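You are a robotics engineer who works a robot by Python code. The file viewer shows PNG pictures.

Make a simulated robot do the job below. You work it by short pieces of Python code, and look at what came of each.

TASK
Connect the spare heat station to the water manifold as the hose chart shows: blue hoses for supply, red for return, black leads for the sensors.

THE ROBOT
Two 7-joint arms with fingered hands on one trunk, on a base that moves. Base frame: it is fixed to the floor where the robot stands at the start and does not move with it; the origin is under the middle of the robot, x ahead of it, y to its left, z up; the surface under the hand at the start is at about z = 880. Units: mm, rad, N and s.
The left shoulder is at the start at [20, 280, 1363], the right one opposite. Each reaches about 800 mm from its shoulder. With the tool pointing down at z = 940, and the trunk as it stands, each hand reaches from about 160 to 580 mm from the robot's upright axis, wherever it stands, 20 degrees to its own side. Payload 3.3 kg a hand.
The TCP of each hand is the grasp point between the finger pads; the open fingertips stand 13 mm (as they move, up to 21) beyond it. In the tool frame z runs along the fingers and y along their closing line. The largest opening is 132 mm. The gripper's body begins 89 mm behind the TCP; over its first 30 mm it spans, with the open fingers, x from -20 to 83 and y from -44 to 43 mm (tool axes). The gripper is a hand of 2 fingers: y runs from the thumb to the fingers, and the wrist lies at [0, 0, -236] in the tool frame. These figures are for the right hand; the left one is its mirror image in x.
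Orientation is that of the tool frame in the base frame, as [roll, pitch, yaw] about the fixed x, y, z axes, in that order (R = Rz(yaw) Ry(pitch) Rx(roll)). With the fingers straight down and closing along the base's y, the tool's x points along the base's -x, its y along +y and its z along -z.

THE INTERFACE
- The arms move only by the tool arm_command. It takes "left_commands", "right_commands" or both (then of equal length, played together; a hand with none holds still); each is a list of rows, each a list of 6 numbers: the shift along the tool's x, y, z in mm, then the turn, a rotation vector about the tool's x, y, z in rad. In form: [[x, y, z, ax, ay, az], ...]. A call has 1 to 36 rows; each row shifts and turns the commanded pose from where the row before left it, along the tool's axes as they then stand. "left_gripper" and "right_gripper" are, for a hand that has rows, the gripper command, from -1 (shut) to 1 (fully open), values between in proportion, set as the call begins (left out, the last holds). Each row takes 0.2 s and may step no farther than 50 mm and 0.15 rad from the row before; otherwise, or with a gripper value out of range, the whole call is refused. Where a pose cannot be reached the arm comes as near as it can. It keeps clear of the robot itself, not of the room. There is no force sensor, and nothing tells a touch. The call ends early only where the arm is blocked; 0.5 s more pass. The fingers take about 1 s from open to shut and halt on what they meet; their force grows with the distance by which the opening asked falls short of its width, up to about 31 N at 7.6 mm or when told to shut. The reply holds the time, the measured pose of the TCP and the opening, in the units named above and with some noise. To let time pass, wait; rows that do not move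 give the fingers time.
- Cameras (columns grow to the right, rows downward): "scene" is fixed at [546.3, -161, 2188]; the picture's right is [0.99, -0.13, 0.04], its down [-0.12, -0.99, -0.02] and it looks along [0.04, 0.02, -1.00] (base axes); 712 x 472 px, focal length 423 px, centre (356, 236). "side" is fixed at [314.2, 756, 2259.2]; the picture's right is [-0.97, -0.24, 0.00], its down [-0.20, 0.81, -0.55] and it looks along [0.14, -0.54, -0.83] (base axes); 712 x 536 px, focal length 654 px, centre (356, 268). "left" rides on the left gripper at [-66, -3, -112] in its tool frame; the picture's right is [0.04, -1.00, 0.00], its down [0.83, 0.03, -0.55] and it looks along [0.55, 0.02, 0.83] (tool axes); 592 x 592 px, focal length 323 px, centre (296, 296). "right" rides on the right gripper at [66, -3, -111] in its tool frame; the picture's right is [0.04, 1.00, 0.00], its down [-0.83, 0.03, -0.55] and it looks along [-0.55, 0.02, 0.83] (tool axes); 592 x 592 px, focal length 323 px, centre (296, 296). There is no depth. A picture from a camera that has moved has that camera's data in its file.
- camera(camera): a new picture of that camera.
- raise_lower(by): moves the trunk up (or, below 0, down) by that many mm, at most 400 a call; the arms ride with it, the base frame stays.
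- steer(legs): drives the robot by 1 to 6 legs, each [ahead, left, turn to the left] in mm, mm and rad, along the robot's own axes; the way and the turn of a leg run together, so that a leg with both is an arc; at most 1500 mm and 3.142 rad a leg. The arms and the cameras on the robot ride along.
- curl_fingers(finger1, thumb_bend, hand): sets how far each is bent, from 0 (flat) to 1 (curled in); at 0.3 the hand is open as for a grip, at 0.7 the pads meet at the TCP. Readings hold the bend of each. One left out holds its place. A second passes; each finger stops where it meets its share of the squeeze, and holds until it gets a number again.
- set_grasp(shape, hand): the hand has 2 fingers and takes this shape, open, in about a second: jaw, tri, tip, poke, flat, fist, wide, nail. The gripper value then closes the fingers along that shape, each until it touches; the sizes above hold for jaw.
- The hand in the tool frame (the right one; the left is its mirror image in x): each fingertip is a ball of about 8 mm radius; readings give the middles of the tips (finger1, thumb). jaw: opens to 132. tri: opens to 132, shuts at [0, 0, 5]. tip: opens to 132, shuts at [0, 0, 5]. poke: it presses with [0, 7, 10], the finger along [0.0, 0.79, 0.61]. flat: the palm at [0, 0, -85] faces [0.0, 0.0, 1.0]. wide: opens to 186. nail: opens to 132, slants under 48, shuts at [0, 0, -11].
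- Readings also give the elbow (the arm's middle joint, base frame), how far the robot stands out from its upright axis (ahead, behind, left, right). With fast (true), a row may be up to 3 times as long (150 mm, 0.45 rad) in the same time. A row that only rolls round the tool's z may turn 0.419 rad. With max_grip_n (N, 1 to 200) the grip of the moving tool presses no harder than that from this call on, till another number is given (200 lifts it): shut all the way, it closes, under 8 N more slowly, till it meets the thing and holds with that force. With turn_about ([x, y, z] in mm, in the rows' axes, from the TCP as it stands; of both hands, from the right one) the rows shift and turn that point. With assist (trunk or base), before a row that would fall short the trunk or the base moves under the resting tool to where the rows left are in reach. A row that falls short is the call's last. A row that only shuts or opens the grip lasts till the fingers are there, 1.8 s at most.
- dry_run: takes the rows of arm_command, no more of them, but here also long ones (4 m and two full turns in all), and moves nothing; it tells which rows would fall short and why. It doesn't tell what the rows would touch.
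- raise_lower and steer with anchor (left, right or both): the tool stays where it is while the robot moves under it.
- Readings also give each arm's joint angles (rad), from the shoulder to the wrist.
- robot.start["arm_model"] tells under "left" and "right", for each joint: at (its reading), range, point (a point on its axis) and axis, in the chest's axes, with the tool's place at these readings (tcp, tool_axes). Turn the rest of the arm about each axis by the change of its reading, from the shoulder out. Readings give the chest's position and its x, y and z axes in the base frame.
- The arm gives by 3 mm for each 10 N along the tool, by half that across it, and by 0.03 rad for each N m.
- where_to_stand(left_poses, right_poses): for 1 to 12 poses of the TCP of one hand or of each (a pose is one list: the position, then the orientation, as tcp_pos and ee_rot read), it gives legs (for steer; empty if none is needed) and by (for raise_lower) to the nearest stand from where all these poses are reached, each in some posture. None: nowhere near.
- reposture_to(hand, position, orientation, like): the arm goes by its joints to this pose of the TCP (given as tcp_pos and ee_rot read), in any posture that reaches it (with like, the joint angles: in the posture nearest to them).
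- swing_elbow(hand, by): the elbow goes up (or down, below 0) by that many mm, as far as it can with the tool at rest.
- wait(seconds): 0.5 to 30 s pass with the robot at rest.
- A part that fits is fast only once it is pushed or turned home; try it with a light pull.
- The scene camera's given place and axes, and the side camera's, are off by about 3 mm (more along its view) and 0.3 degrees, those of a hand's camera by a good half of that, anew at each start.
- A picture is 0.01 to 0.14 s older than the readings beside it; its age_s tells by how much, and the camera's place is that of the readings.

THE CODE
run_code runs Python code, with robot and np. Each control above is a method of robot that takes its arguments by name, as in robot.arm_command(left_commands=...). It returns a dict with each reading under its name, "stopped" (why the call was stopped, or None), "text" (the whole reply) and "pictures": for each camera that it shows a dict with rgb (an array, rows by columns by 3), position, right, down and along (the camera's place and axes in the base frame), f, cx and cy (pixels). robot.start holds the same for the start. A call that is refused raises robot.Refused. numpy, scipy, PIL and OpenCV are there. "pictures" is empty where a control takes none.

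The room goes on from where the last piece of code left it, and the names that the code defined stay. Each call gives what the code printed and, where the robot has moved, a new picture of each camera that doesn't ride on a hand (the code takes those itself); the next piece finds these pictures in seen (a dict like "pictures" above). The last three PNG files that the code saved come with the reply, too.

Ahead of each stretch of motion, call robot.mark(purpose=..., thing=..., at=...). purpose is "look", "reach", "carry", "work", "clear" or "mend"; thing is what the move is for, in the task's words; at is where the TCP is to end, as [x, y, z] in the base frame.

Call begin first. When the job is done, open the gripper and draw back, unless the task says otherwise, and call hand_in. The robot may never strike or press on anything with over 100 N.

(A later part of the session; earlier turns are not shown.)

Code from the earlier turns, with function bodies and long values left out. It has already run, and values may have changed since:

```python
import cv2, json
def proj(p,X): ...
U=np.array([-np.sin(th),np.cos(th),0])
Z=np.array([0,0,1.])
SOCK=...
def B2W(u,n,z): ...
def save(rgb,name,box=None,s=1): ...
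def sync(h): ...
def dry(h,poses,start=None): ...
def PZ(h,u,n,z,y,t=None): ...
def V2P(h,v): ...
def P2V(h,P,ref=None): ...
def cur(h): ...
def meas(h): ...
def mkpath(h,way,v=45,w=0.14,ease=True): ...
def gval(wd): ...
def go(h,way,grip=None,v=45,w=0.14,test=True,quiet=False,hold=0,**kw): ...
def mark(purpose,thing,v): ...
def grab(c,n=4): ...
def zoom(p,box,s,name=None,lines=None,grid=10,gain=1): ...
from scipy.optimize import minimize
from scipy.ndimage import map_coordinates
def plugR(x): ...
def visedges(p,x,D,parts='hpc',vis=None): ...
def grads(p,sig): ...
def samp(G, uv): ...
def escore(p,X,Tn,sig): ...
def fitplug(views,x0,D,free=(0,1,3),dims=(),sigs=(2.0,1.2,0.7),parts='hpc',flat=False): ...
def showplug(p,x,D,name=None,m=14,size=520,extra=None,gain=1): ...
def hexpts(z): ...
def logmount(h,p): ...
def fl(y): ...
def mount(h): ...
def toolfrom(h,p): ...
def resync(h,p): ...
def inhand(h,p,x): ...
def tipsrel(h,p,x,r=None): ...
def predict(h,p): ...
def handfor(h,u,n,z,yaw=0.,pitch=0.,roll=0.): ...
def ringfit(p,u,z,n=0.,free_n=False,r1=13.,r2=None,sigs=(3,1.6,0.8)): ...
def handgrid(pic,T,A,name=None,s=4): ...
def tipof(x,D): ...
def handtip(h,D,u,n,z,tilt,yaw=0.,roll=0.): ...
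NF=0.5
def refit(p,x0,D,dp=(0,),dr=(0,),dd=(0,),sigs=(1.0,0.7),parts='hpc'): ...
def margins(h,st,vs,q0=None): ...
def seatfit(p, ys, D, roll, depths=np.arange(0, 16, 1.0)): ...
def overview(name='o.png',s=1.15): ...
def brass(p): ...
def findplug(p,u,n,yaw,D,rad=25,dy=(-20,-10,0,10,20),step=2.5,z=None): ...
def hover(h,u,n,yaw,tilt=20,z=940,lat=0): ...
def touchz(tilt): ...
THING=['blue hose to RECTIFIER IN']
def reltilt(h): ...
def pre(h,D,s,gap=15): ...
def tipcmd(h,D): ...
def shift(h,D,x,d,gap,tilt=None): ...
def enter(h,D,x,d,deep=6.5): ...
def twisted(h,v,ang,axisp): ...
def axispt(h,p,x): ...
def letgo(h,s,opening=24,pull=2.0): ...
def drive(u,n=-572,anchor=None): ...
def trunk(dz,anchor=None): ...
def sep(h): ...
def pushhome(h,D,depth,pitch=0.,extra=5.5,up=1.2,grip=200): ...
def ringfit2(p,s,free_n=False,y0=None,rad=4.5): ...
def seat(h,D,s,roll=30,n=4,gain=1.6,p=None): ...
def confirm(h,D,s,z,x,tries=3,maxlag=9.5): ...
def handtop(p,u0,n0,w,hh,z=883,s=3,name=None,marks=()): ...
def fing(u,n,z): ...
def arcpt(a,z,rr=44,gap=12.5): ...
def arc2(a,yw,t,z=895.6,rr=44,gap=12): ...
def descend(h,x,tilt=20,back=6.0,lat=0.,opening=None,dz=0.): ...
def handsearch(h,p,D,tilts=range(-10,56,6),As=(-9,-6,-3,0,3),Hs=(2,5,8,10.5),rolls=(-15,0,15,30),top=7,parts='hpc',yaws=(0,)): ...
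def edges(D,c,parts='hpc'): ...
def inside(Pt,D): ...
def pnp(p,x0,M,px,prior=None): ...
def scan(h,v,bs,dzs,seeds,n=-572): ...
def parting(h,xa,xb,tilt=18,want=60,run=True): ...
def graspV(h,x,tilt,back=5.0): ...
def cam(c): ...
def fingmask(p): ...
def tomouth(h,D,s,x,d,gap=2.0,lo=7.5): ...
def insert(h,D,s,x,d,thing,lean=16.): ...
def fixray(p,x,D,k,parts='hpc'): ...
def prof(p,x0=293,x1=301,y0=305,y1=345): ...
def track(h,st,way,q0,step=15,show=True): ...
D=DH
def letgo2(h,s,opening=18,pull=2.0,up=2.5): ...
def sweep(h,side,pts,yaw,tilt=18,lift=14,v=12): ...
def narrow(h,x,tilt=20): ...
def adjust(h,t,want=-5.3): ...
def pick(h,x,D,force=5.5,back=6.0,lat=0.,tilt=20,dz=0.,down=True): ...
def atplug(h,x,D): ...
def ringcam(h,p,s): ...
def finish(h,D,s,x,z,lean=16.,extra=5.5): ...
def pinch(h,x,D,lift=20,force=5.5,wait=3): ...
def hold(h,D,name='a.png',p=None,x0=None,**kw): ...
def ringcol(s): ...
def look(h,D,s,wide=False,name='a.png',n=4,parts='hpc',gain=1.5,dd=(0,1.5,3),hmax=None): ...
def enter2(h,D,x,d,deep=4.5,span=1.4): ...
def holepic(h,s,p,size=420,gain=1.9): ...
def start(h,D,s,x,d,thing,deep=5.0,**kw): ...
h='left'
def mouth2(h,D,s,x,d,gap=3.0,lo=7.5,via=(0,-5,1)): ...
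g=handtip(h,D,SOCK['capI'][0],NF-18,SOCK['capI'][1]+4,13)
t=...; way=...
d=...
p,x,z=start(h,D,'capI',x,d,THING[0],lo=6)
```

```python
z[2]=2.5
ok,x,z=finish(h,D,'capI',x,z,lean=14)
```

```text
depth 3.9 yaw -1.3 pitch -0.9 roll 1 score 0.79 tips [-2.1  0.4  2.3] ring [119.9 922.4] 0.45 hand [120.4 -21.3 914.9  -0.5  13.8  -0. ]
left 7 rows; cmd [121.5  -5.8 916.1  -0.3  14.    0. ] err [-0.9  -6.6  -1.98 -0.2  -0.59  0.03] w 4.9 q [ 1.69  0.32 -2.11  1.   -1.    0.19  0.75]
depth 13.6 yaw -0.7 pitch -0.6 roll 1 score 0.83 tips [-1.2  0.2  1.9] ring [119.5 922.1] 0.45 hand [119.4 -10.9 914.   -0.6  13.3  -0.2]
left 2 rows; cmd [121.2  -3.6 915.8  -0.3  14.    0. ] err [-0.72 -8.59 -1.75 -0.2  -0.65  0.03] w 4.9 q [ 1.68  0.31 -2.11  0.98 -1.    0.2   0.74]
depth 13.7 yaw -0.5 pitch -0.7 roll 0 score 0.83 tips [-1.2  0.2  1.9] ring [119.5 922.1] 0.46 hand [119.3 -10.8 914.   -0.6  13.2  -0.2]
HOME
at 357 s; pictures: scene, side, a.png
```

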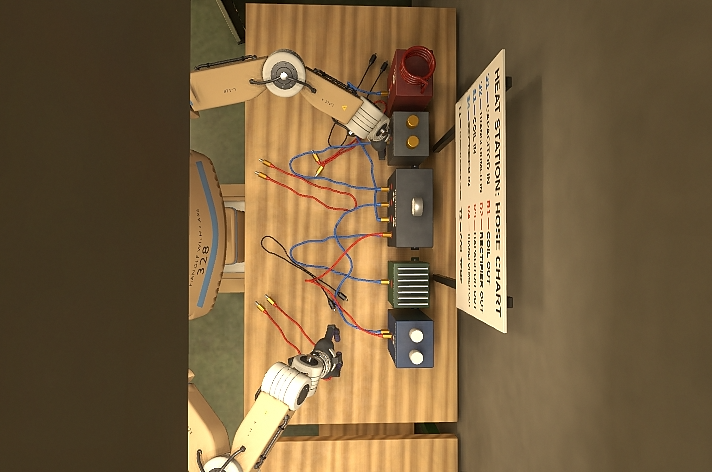

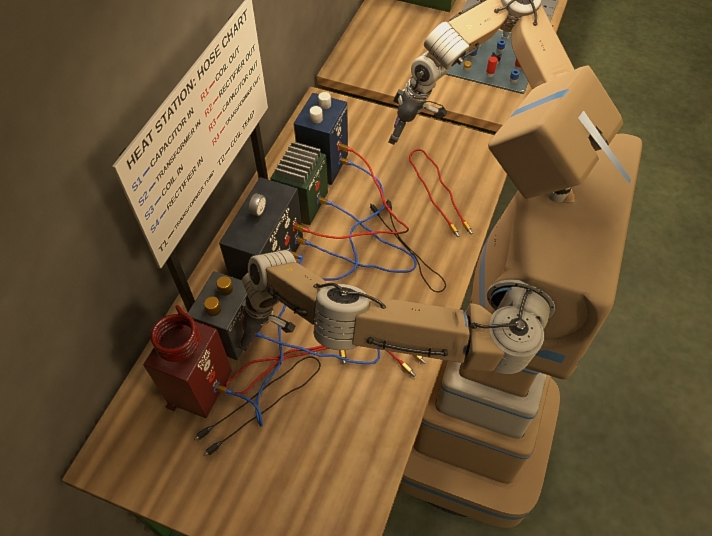

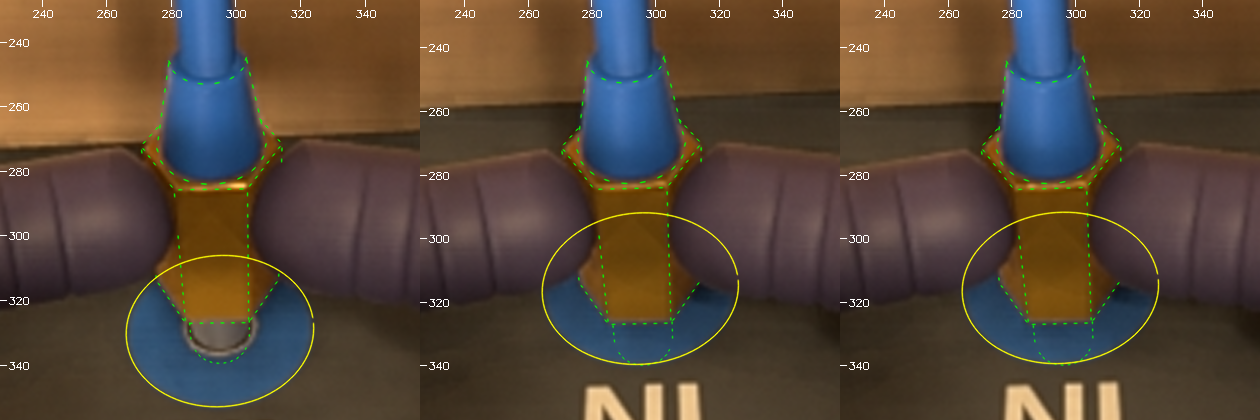

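```python
g=letgo2(h,'capI',opening=24,up=1.0)
go(h,[g+[0,-8,22,0,0,0],[150,-110,1010,-10,15,0]],v=30)
p=fingmask(grab(h,3)); save(np.clip(p['rgb']*1.3,0,255).astype(np.uint8),'a.png'); overview()
```

```text
pull: hand moved [-0.4 -0.2  0.3] lag 2.3
sep 41.2 err [-2.8 -0.3 -0.1]
left 6 rows; cmd [ 150. -110. 1010.  -10.   15.    0.] err [-1.4   0.34  4.    0.02  0.24  0.2 ] w 22.8 q [ 2.    0.74 -2.    1.77 -1.19  0.07  0.84]
at 361 s; pictures: scene, side, a.png, o.png
```

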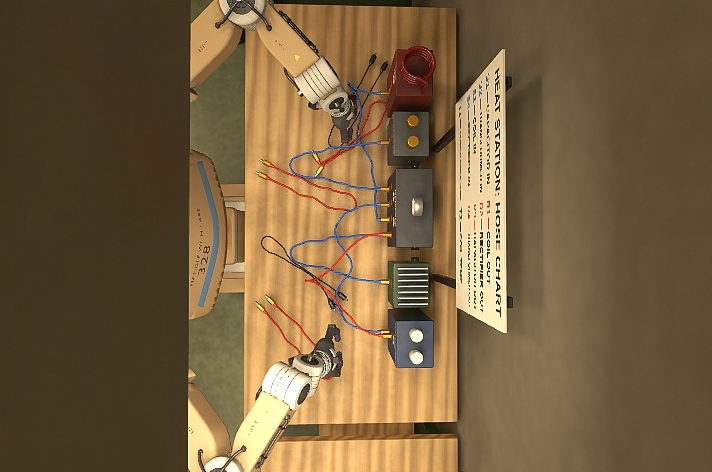

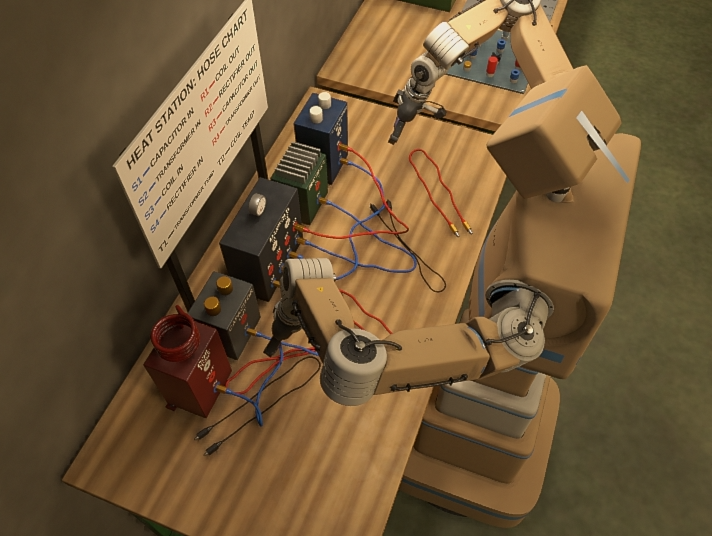

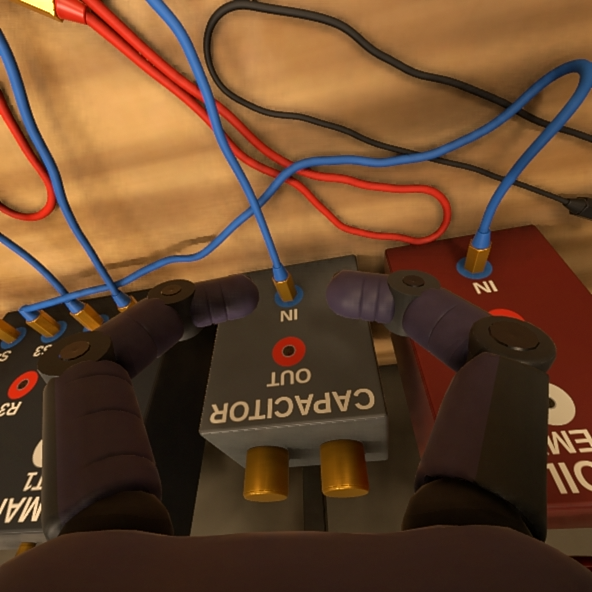

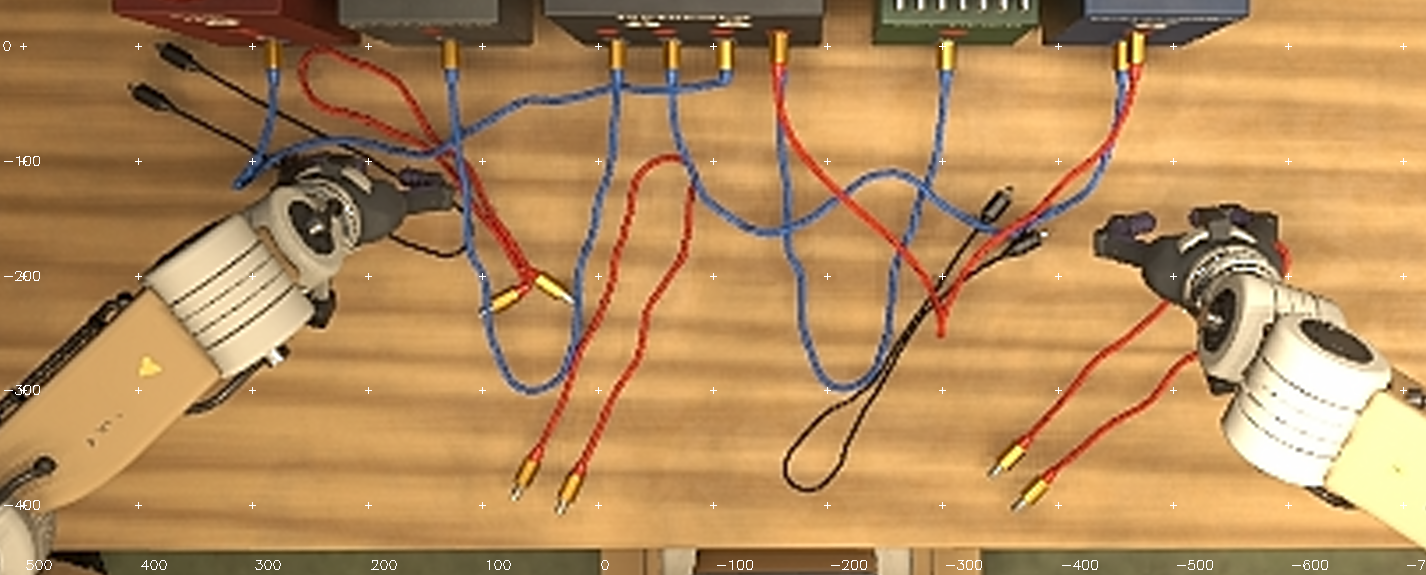

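```python
THING[0]='red hose plug for COIL OUT'
hv=hover(h,40,-210,-125,15,945); mark('reach',THING[0],hv)
go(h,[[100,-165,990,-70,15,0],hv],v=40,grip=gval(24))
p=fingmask(grab(h,4)); x,s=findplug(p,40,-210,-125,D,rad=14); print(x.round(1),s); x2,s=findplug(p,80,-220,115,D,rad=14); print(x2.round(1),s)
save(np.hstack([showplug(p,x,D,size=592,m=70,gain=1.3),np.clip(p['rgb']*1.3,0,255).astype(np.uint8)]),'a.png')
handtop(p,140,-130,180,180,s=4,name='b.png')
```

```text
left 17 rows; cmd [  38.4 -211.1  945.  -125.    15.     0. ] err [-1.71 -1.17 -0.2  -0.02  0.13  0.03] w 22.8 q [ 1.88  0.52 -2.12  1.79 -0.96  0.38 -0.92]
[  41.3 -206.2  886.8 -124.     0.     2.1] 1.020327522924076
[  80.4 -217.5  886.8  120.5    0.    -1. ] 0.8880668362941637
at 365 s; pictures: scene, side, a.png, b.png
```

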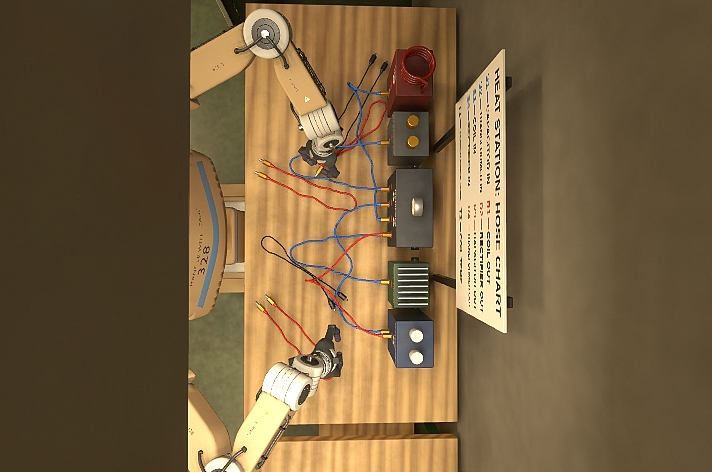

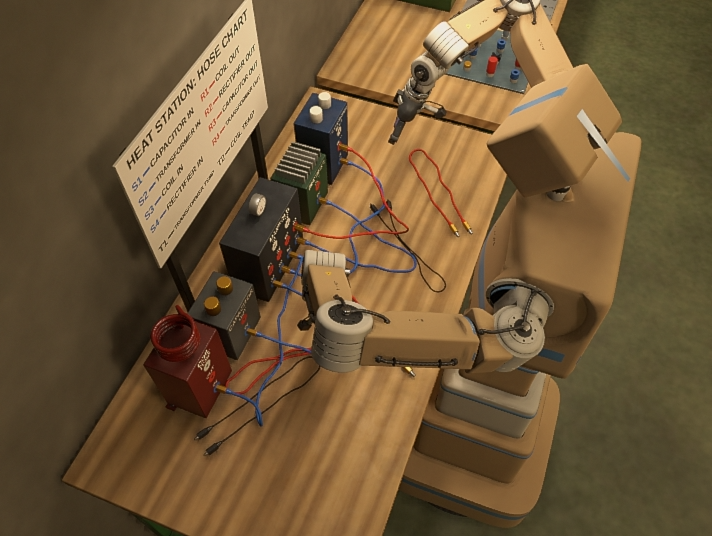

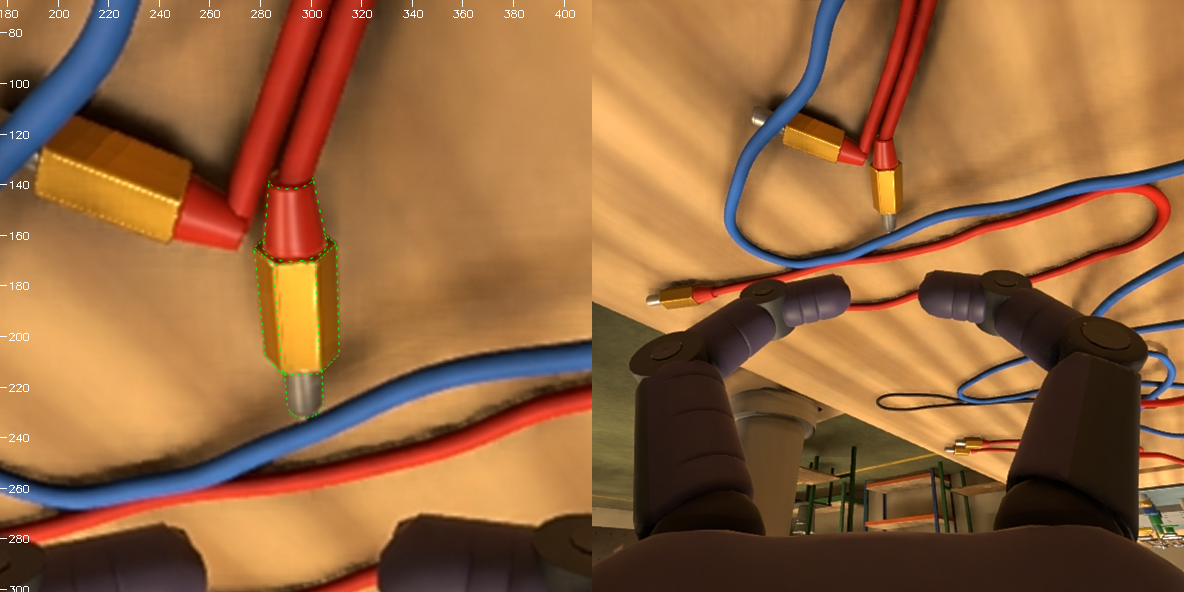

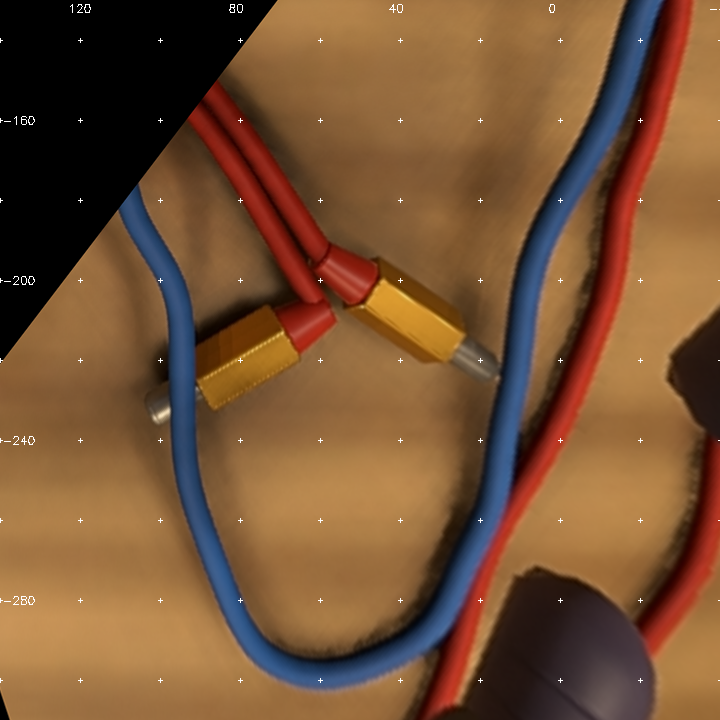

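```python
p,x=pick(h,x,D,tilt=13,back=4.5,lat=0.8)
```

```text
left 5 rows; cmd [  42.5 -204.4  877.2 -124.    13.     0. ] err [-2.24 -0.67  1.21 -0.24  0.01 -0.03] w 22.7 q [ 1.76  0.46 -2.21  1.7  -0.87  0.27 -0.95]
at plug [  41.9 -206.3  886.8 -124.     0.5    0.6] 0.91 tips [-2.8  3.3  2.4] (free [-2.4  3.3  1.9] 0.91 ) z 878.4 [[0.2, 19.6, -11.0], [-0.8, -21.0, -10.5]]
at plug [  41.3 -206.5  886.8 -123.9    0.2    1.1] 0.92 tips [-5.3  0.1  2.2] (free [-4.7  0.1  1.5] 0.92 ) z 877.7 [[0.2, 19.6, -11.0], [-0.8, -21.0, -10.5]]
sep [29.2, 29.2] 25.1
held: plug [  40.2 -209.   904.1 -124.8   11.7    1.5] score [1.18, 1.18, 1.18] rel tilt [1.3, 1.5, 1.6] rel yaw -0.5 tips [-5.4  0.2  6.8]
at 371 s; pictures: scene, side, a.png
```

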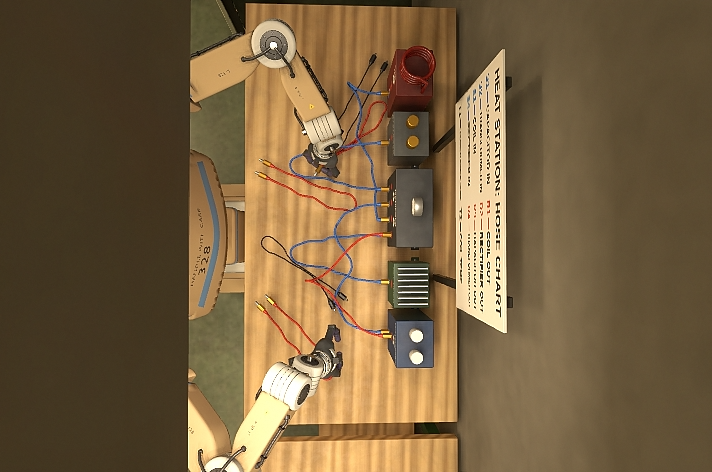

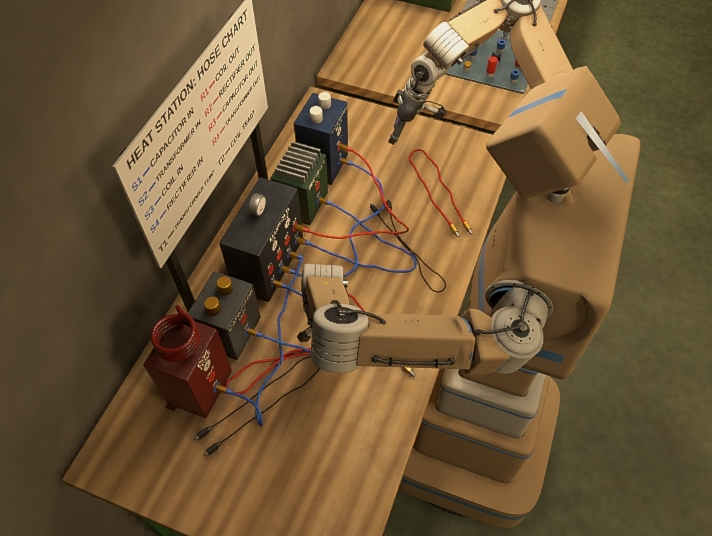

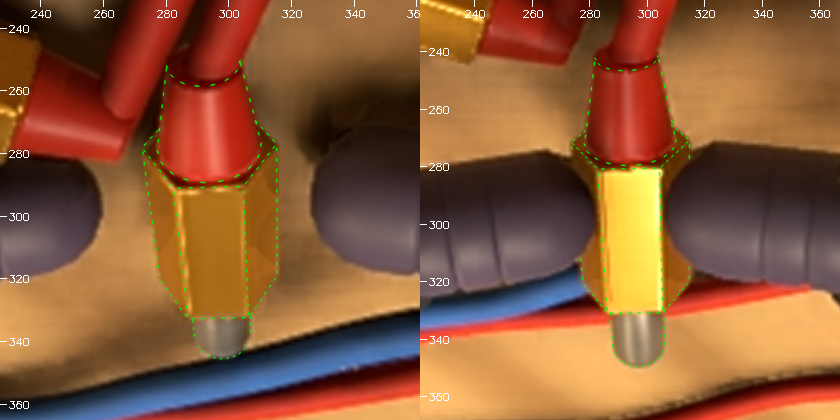

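```python
mark('carry',THING[0],pre(h,D,'coilO'))
go(h,[[20,-245,950,-135,15,0],[-25,-325,1030,-145,15,0],[-40,-365,1130,-145,15,0]],v=30,w=0.12,grip=-1,max_grip_n=16)
print(sep(h)); p=grab(h,1); save(np.clip(p['rgb']*1.3,0,255).astype(np.uint8),'a.png'); overview()
```

```text
left 12 rows; cmd [ -40. -365. 1130. -145.   15.    0.] err [-0.41 -2.73  1.9   0.1  -0.1   0.03] w 7.1 q [ 2.34  0.46 -1.68  2.28 -0.97  0.8  -0.45]
25.1
at 375 s; pictures: scene, side, a.png, o.png
```

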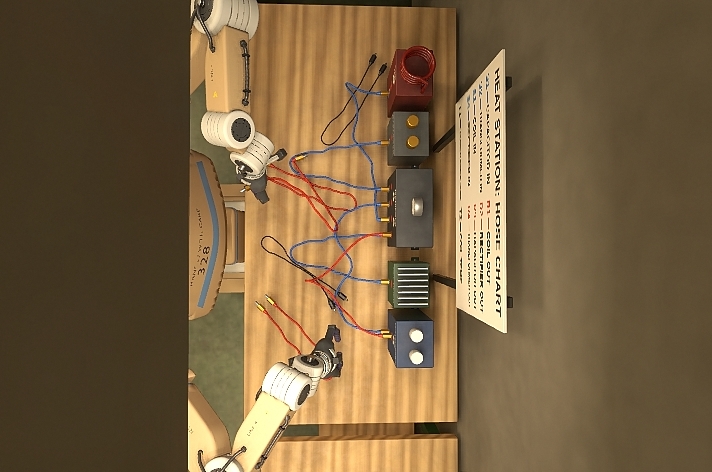

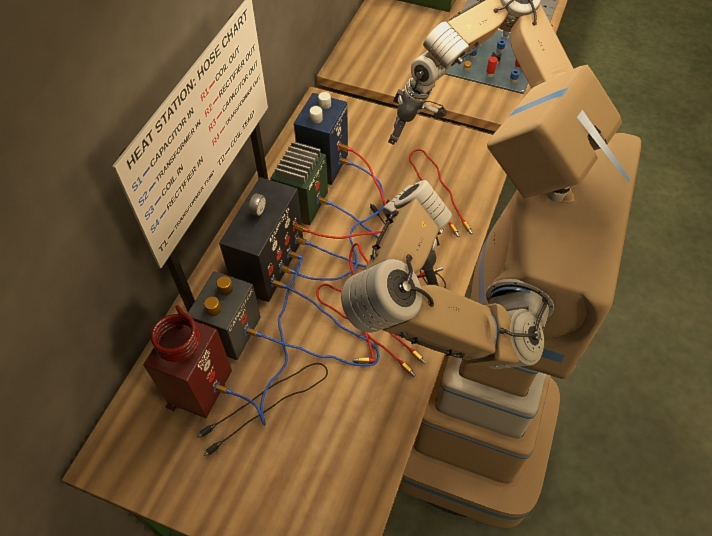

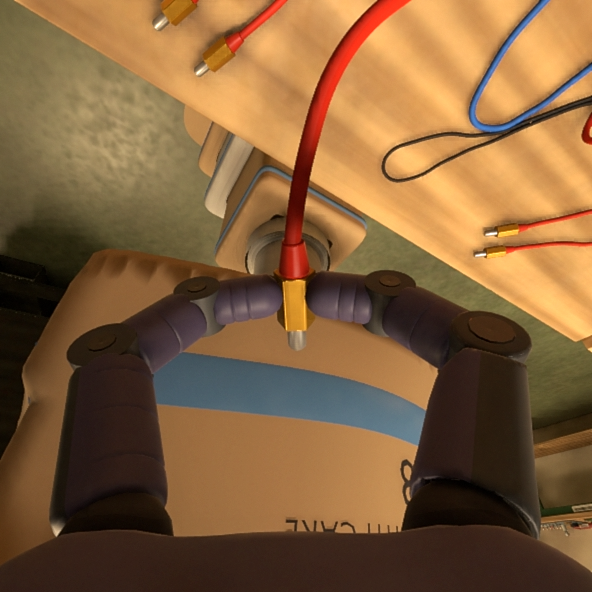

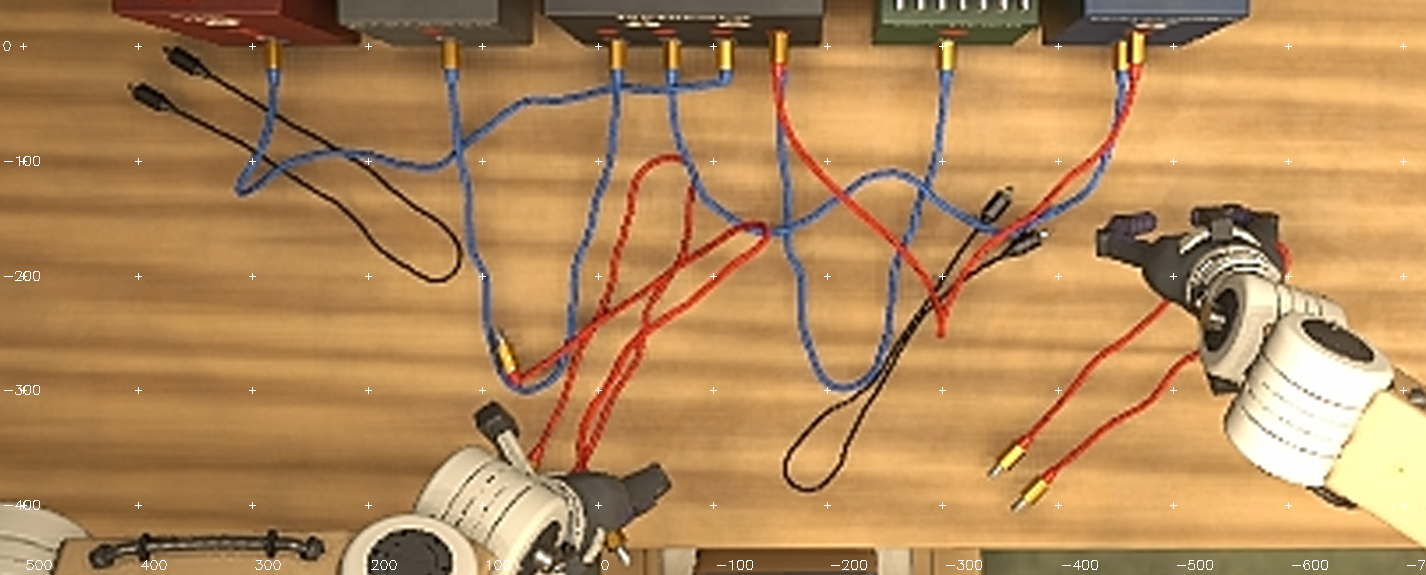

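```python
for way in ([[80,-290,1190,-100,18,0],[230,-235,1210,-60,25,0],[390,-230,1170,-20,30,0]],[[80,-290,1170,-100,18,0],[230,-225,1170,-50,25,0],[370,-215,1130,-10,30,0]]):
    Vs=mkpath(h,way,35,0.12); t=dry(h,[V2P(h,v) for v in Vs[:36]]); print(len(Vs),t[:200])
    if t.startswith('every'): break
if t.startswith('every'):
    go(h,way,v=35,w=0.12); print(sep(h)); p=grab(h,1); save(np.clip(p['rgb']*1.3,0,255).astype(np.uint8),'a.png'); overview()
```

```text
21 left hand would fall short: row 15, 16, 17, 18, 19 (row 15: joint 1, 5 at its end (1 is at the shoulder); short by 17.0 mm and 0.07 rad; another posture of the arm reaches the last pose; with assist t
22 left hand would fall short: row 18, 19, 20, 22 (row 18: joint 1, 5 at its end (1 is at the shoulder); short by 24.0 mm and 0.122 rad; another posture of the arm reaches the last pose; with assist the
at 375 s; pictures: scene, side
```

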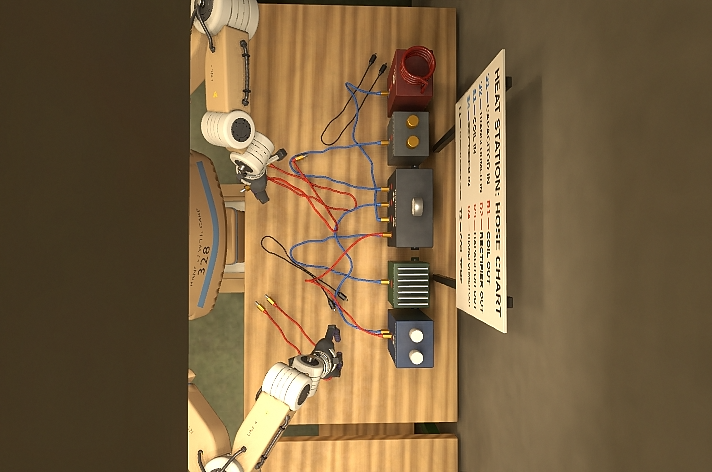

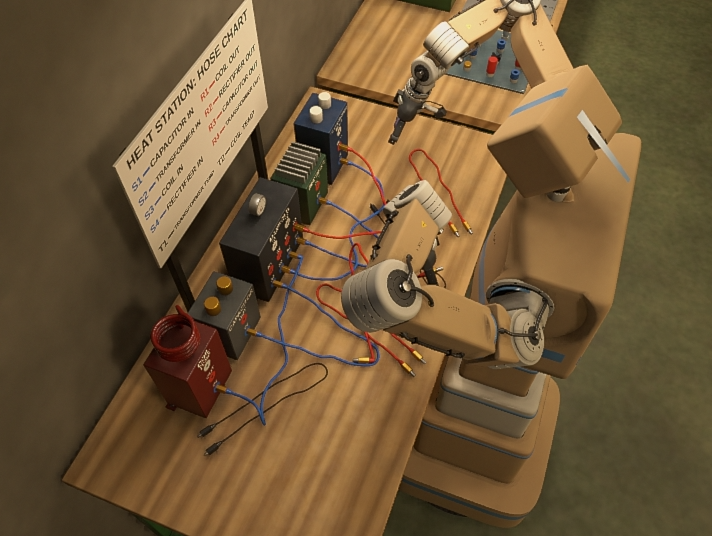

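```python
drive(135); print(cur(h).round(1),cur('right').round(1))
for way in ([[370,-290,1140,-100,18,0],[520,-245,1100,-55,22,0]],[[370,-280,1120,-100,18,0],[520,-230,1060,-55,22,0]]):
    Vs=mkpath(h,way,35,0.12); t=dry(h,[V2P(h,v) for v in Vs[:36]]); print(len(Vs),t[:200])
    if t.startswith('every'): break
if t.startswith('every'):
    go(h,way,v=35,w=0.12)
print(sep(h)); p=grab(h,1); save(np.clip(p['rgb']*1.3,0,255).astype(np.uint8),'a.png'); overview()
```

```text
stand [ 133.64 -572.6  -105.1     0.01]
[ 256.4 -366.9 1131.6 -144.8   15.1   -0.1] [-157.1 -145.6 1069.7    5.3   18.     0. ]
15 every row is in reach
left 15 rows; cmd [ 520. -245. 1100.  -55.   22.    0.] err [ 2.98 -1.44 -1.3  -0.24  0.29  0.14] w 7.1 q [ 2.51  1.36 -2.06  2.09 -1.46  0.46 -0.18]
25.1
at 382 s; pictures: scene, side, a.png, o.png
```

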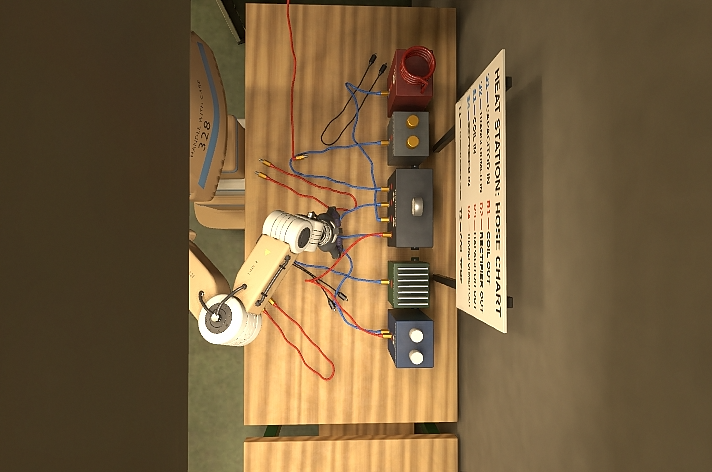

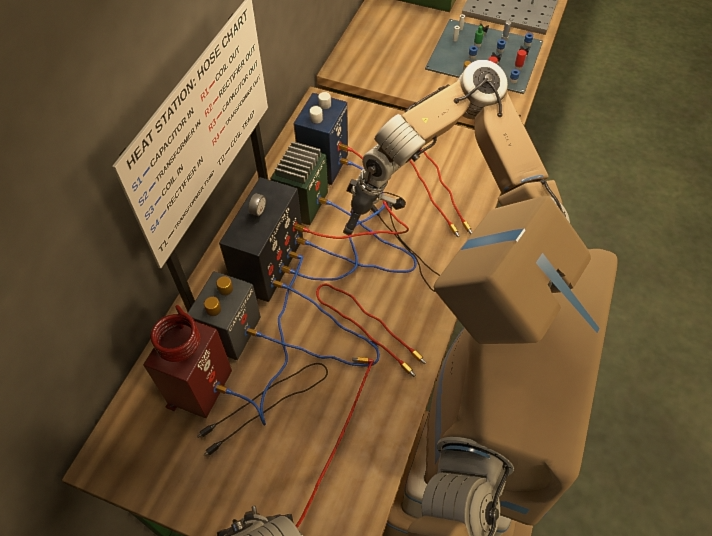

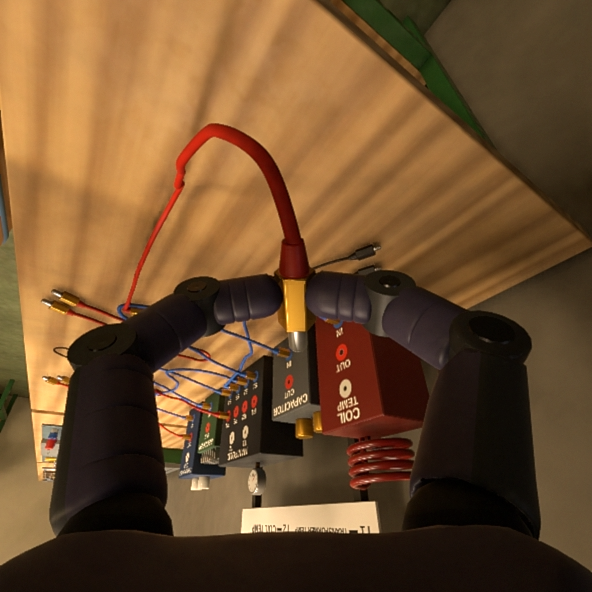

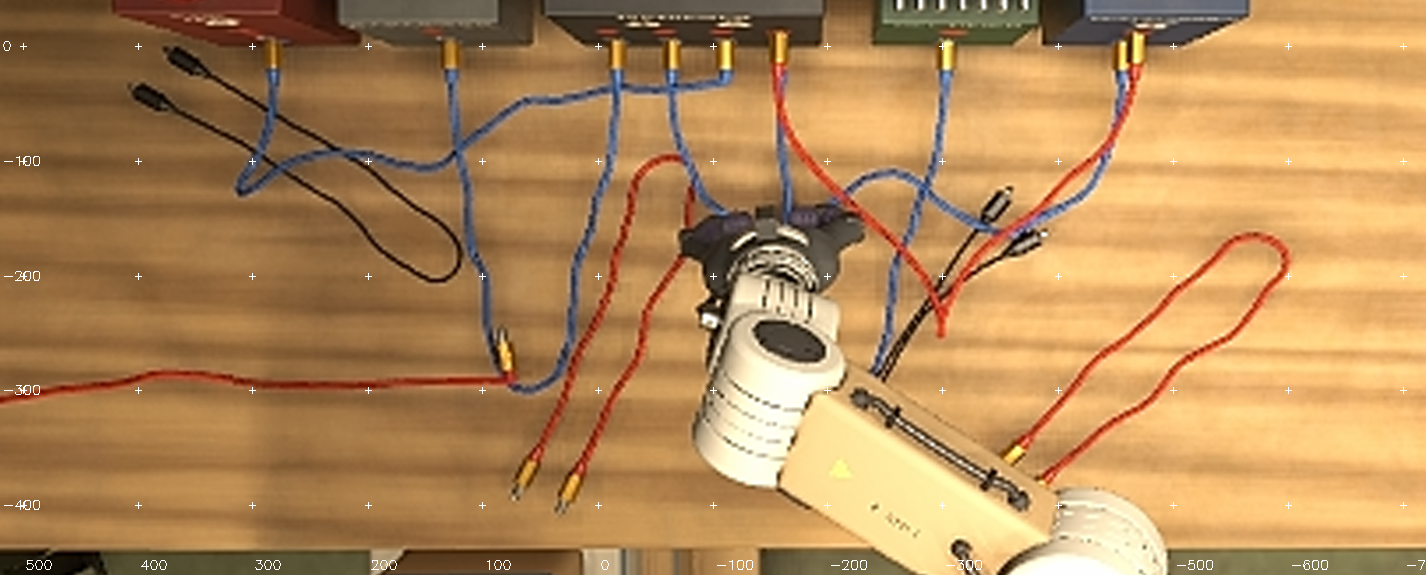

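```python
for way in ([[670,-250,1040,-55,24,0]],[[660,-230,1010,-45,24,0]],[[650,-240,1000,-30,28,0]],[[640,-230,1000,-20,28,0]]):
    Vs=mkpath(h,way,30,0.12); t=dry(h,[V2P(h,v) for v in Vs[:36]]); print(len(Vs),t[:200])
    if t.startswith('every'): break
if t.startswith('every'):
    go(h,way,v=30,w=0.12); print(sep(h)); overview()
```

```text
7 left hand would fall short: row 4, 5, 6 (row 4: joint 3, 5 at its end (1 is at the shoulder); short by 10.0 mm and 0.0 rad; another posture of the arm reaches the last pose; with assist the robot look
7 every row is in reach
left 7 rows; cmd [ 660. -230. 1010.  -45.   24.    0.] err [ 1.87  0.5  -1.4   0.01  0.06 -0.14] w 7.1 q [ 2.3   1.53 -2.15  1.59 -1.38  0.31 -0.7 ]
25.1
at 384 s; pictures: scene, side, o.png
```

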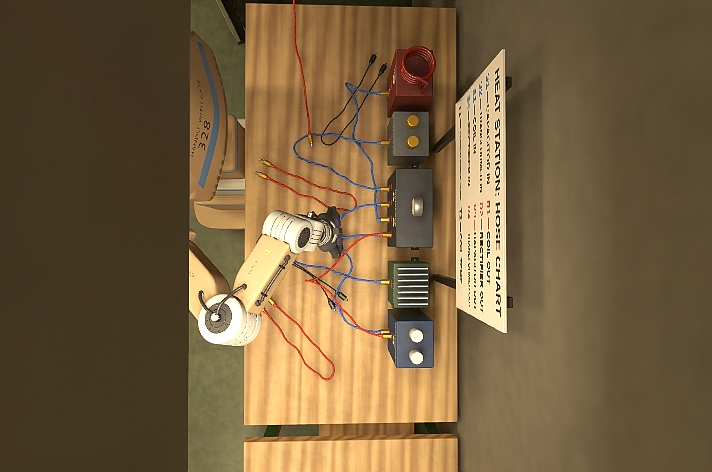

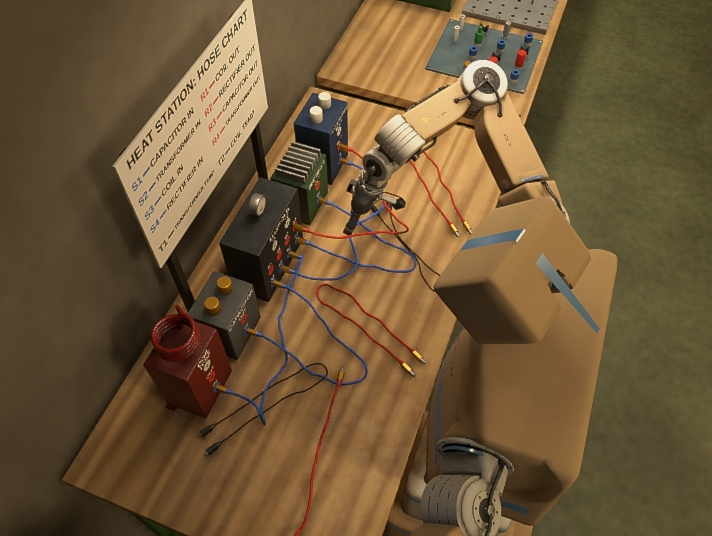

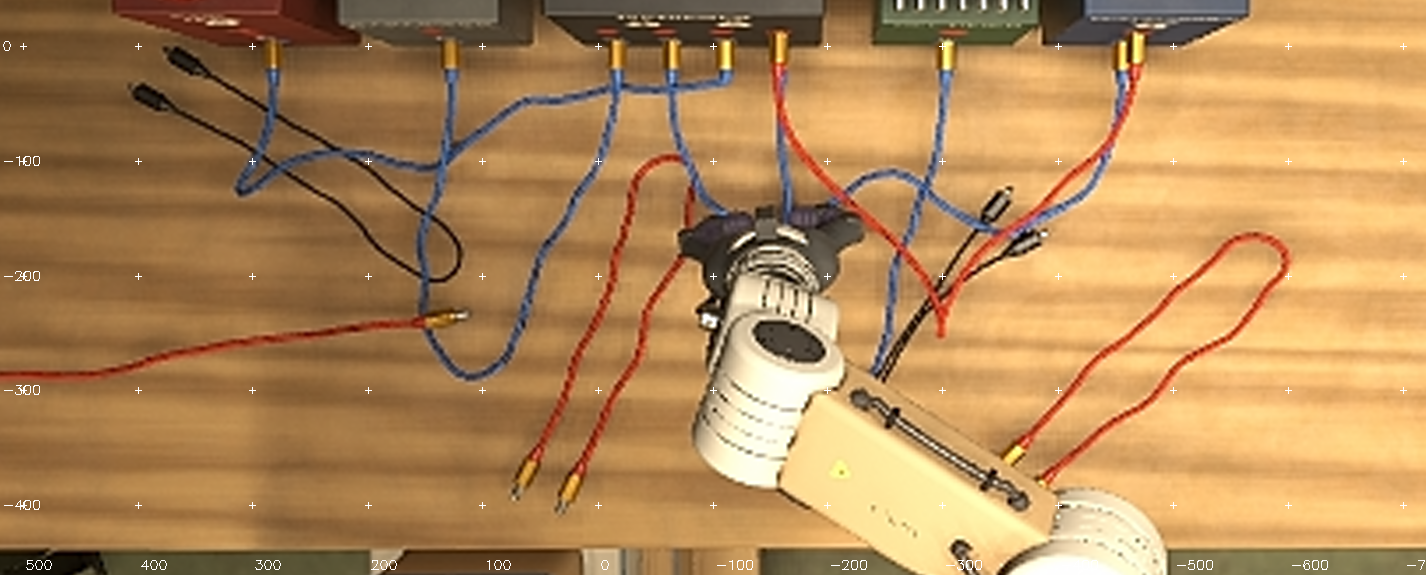

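```python
p,x,im=hold(h,D,name=None)
g=handtip(h,D,SOCK['coilO'][0],NF-18,SOCK['coilO'][1]+3,13); mark('carry',THING[0],g)
go(h,[[520,-190,1040,-25,20,0],[360,-130,1030,-6,16,0],g+[8,-22,10,0,0,0],g],v=36,w=0.12)
p,x,d,im=look(h,D,'coilO',wide=True,name=None)
save(np.hstack([cv2.resize(im,(592,592)),np.clip(p['rgb']*1.4,0,255).astype(np.uint8)]),'a.png'); overview()
```

```text
held: plug [ 659.1 -225.  1014.4  -44.7   25.6    1.5] score [1.03, 1.03, 1.03] rel tilt [-1.4, -1.5, -1.7] rel yaw 0.5 tips [-5.4 -0.   6.9]
left 15 rows; cmd [270.3 -47.6 967.8  -0.3  13.    0. ] err [ 1.36 -0.44 -1.18 -0.35  0.18  0.14] w 6.9 q [ 1.84  0.04 -2.08  1.15 -1.11  0.22  1.13]
score 0.85 tip-hole [  1.9 -19.3   3.2] off ray [ 1.1 -8.7] yaw -0.7 pitch 10.1 roll -0 rel 3.0 tips [-3.  -0.5  3.1] raw h 4.3 ring [270.5 976.6] -2.5 0.22 hand [271.7 -46.7 967.1  -0.5  13.1   0. ]
at 388 s; pictures: scene, side, a.png, o.png
```

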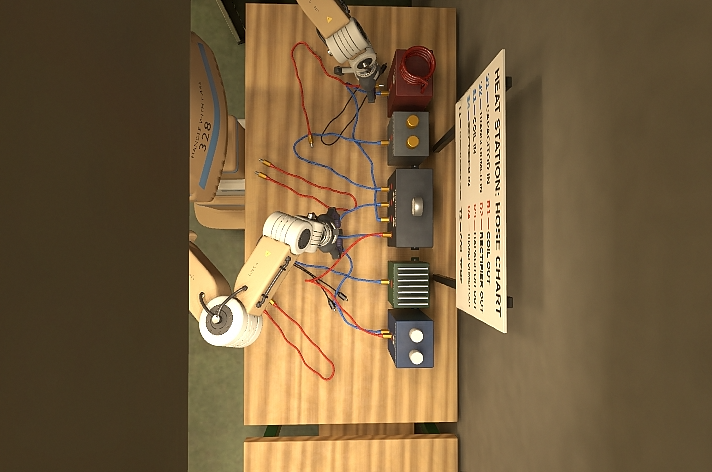

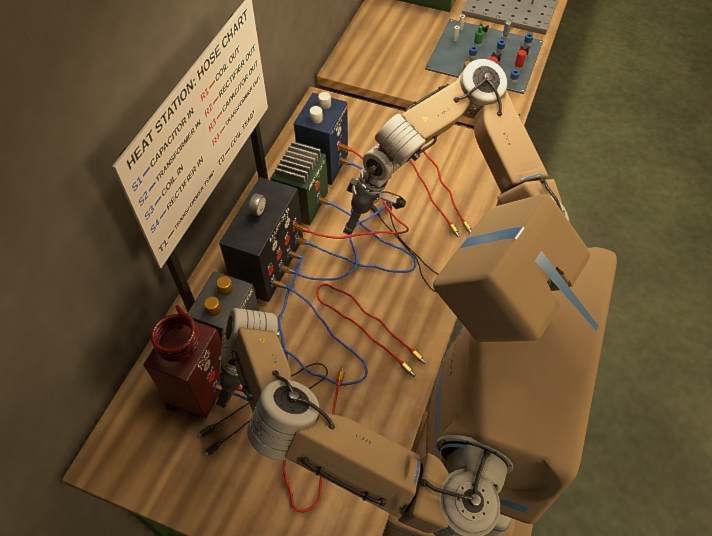

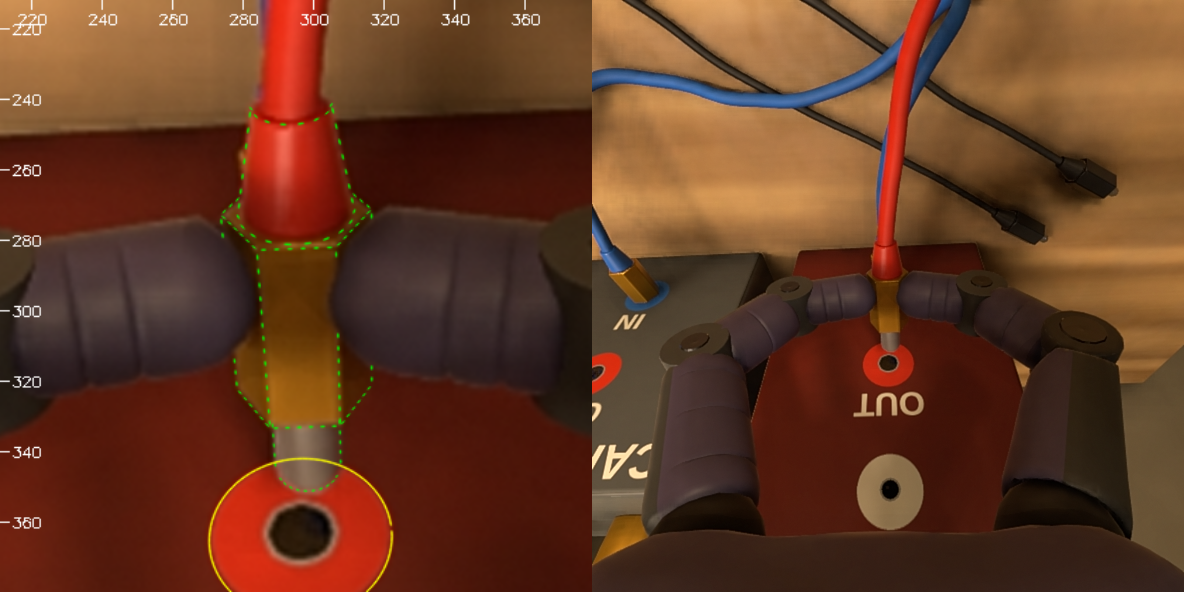

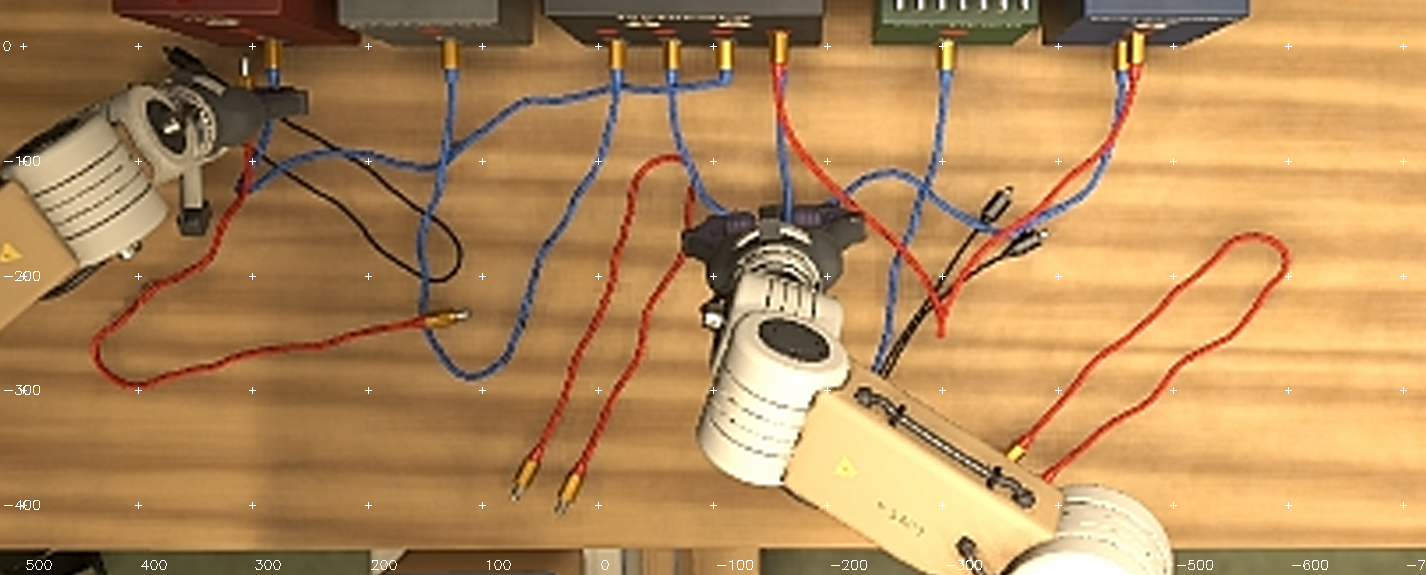

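```python
RR={'b':12.5,'r':12.5,'w':13.8}
def ringfit3(p,s,free_n=False,y0=None,rad=4.5,free_r=False,mask=None,full=False):
    col=ringcol(s); r0=RR[col]
    a=np.linspace(0,2*np.pi,120,endpoint=False); e=np.cos(a)[:,None]*U+np.sin(a)[:,None]*Z
    bad=p['fing']|(brass(p) if col=='b' else 0)
    if mask is not None: bad=bad|mask
    if 'pmask' in p: bad=bad|p['pmask']
    bad=cv2.dilate(bad.astype(np.uint8),np.ones((5,5),np.uint8)); bad[505:]=1
    I=cv2.GaussianBlur(p['rgb'].astype(np.float32),(0,0),0.6)
    def ring(y,dr=0): return B2W(y[0],y[2],y[1])+(y[3]+dr)*e
    def okm(y):
        uv=proj(p,ring(y)); m=map_coordinates(bad,[uv[:,1]-.5,uv[:,0]-.5],order=0,cval=1)==0
        return m if full else m&((np.sin(a)>-0.35)|(np.abs(np.cos(a))>0.7))
    y=np.array([*SOCK[s],NF,r0]) if y0 is None else np.r_[y0[:3],r0]; ok=okm(y)
    v={'b':np.array([-.1,.45,.9]),'r':np.array([1,0.05,0.]),'w':np.array([.4,.65,.65])}[col]; ch=(I@v)[...,None].astype(np.float32)
    def df(y,w,ok): return (samp(ch,proj(p,ring(y,-w)))-samp(ch,proj(p,ring(y,w))))[ok,0]
    g=np.arange(-rad,rad+.1,.75); y=max((y+[i,j,0,0] for i in g for j in g),key=lambda yy:np.tanh(df(yy,.9,ok)/40).mean()); ok=okm(y)
    c=max(np.median(df(y,1.5,ok)),8); fr=[0,1]+([2] if free_n else [])+([3] if free_r else []); k=len(fr)
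    for w in(.7,.4):
        def f(d): yy=y.copy(); yy[fr]+=d; return -np.tanh(df(yy,w,ok)/c).mean()
        o=minimize(f,np.zeros(k),method='Nelder-Mead',options=dict(initial_simplex=np.vstack([np.zeros(k),np.eye(k)*.4]),xatol=.01,fatol=1e-5)); y[fr]+=o.x
    return y,-o.fun,ring(y)
def darkfit(p,y,r=4.5,arc=(0,360)):
    a=np.radians(np.linspace(*arc,40)); e=np.cos(a)[:,None]*U+np.sin(a)[:,None]*Z; ch=cv2.GaussianBlur(p['rgb'].mean(2).astype(np.float32),(0,0),0.5)[...,None]
    def f(d):
        c=B2W(y[0]+d[0],y[2],y[1]+d[1]); return -(samp(ch,proj(p,c+(r+d[2]+.35)*e))-samp(ch,proj(p,c+(r+d[2]-.35)*e))).mean()
    o=minimize(f,np.zeros(3),method='Nelder-Mead',options=dict(initial_simplex=np.vstack([np.zeros(3),np.eye(3)*.4]))); return np.r_[y[0]+o.x[0],y[1]+o.x[1],r+o.x[2]]
for s in ('coilO','coilT','capI','capO'):
    y,sc,X=ringfit3(p,s,free_r=True,full=(s=='coilT')); y2,sc2,_=ringfit3(p,s,free_n=True,y0=y,rad=.1); y3,sc3,_=ringfit2(p,s)
    print(s,y.round(2),round(sc,2),'free n',y2.round(2),'old',y3.round(2),'hole',darkfit(p,y,4.5 if s!='coilT' else 3.3).round(2))
save(zoom(p,(250,440,350,540),7,None,[],grid=20,gain=1.6),'a.png')
```

```text
coilO [270.49 976.43   0.5   12.42] 0.51 free n [270.47 976.06   1.07  12.5 ] old [270.46 976.63   0.5   12.65] hole [270.55 976.31   4.28]
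coilT [ 270.54 1030.61    0.5    12.45] 0.71 free n [ 271.93 1030.89    0.63   13.8 ] old [ 270.42 1030.37    0.5    12.65] hole [ 270.61 1030.58    3.14]
capI [122.7  922.47   0.5   12.45] 0.45 free n [123.01 922.7    0.18  12.5 ] old [122.63 922.42   0.5   12.65] hole [124.97 926.71   0.63]
capO [122.74 976.65   0.5   12.49] 0.42 free n [132.6  982.55  -9.25  12.5 ] old [122.47 975.6    0.5   12.65] hole [122.73 976.04   3.97]
at 388 s; pictures: a.png
```

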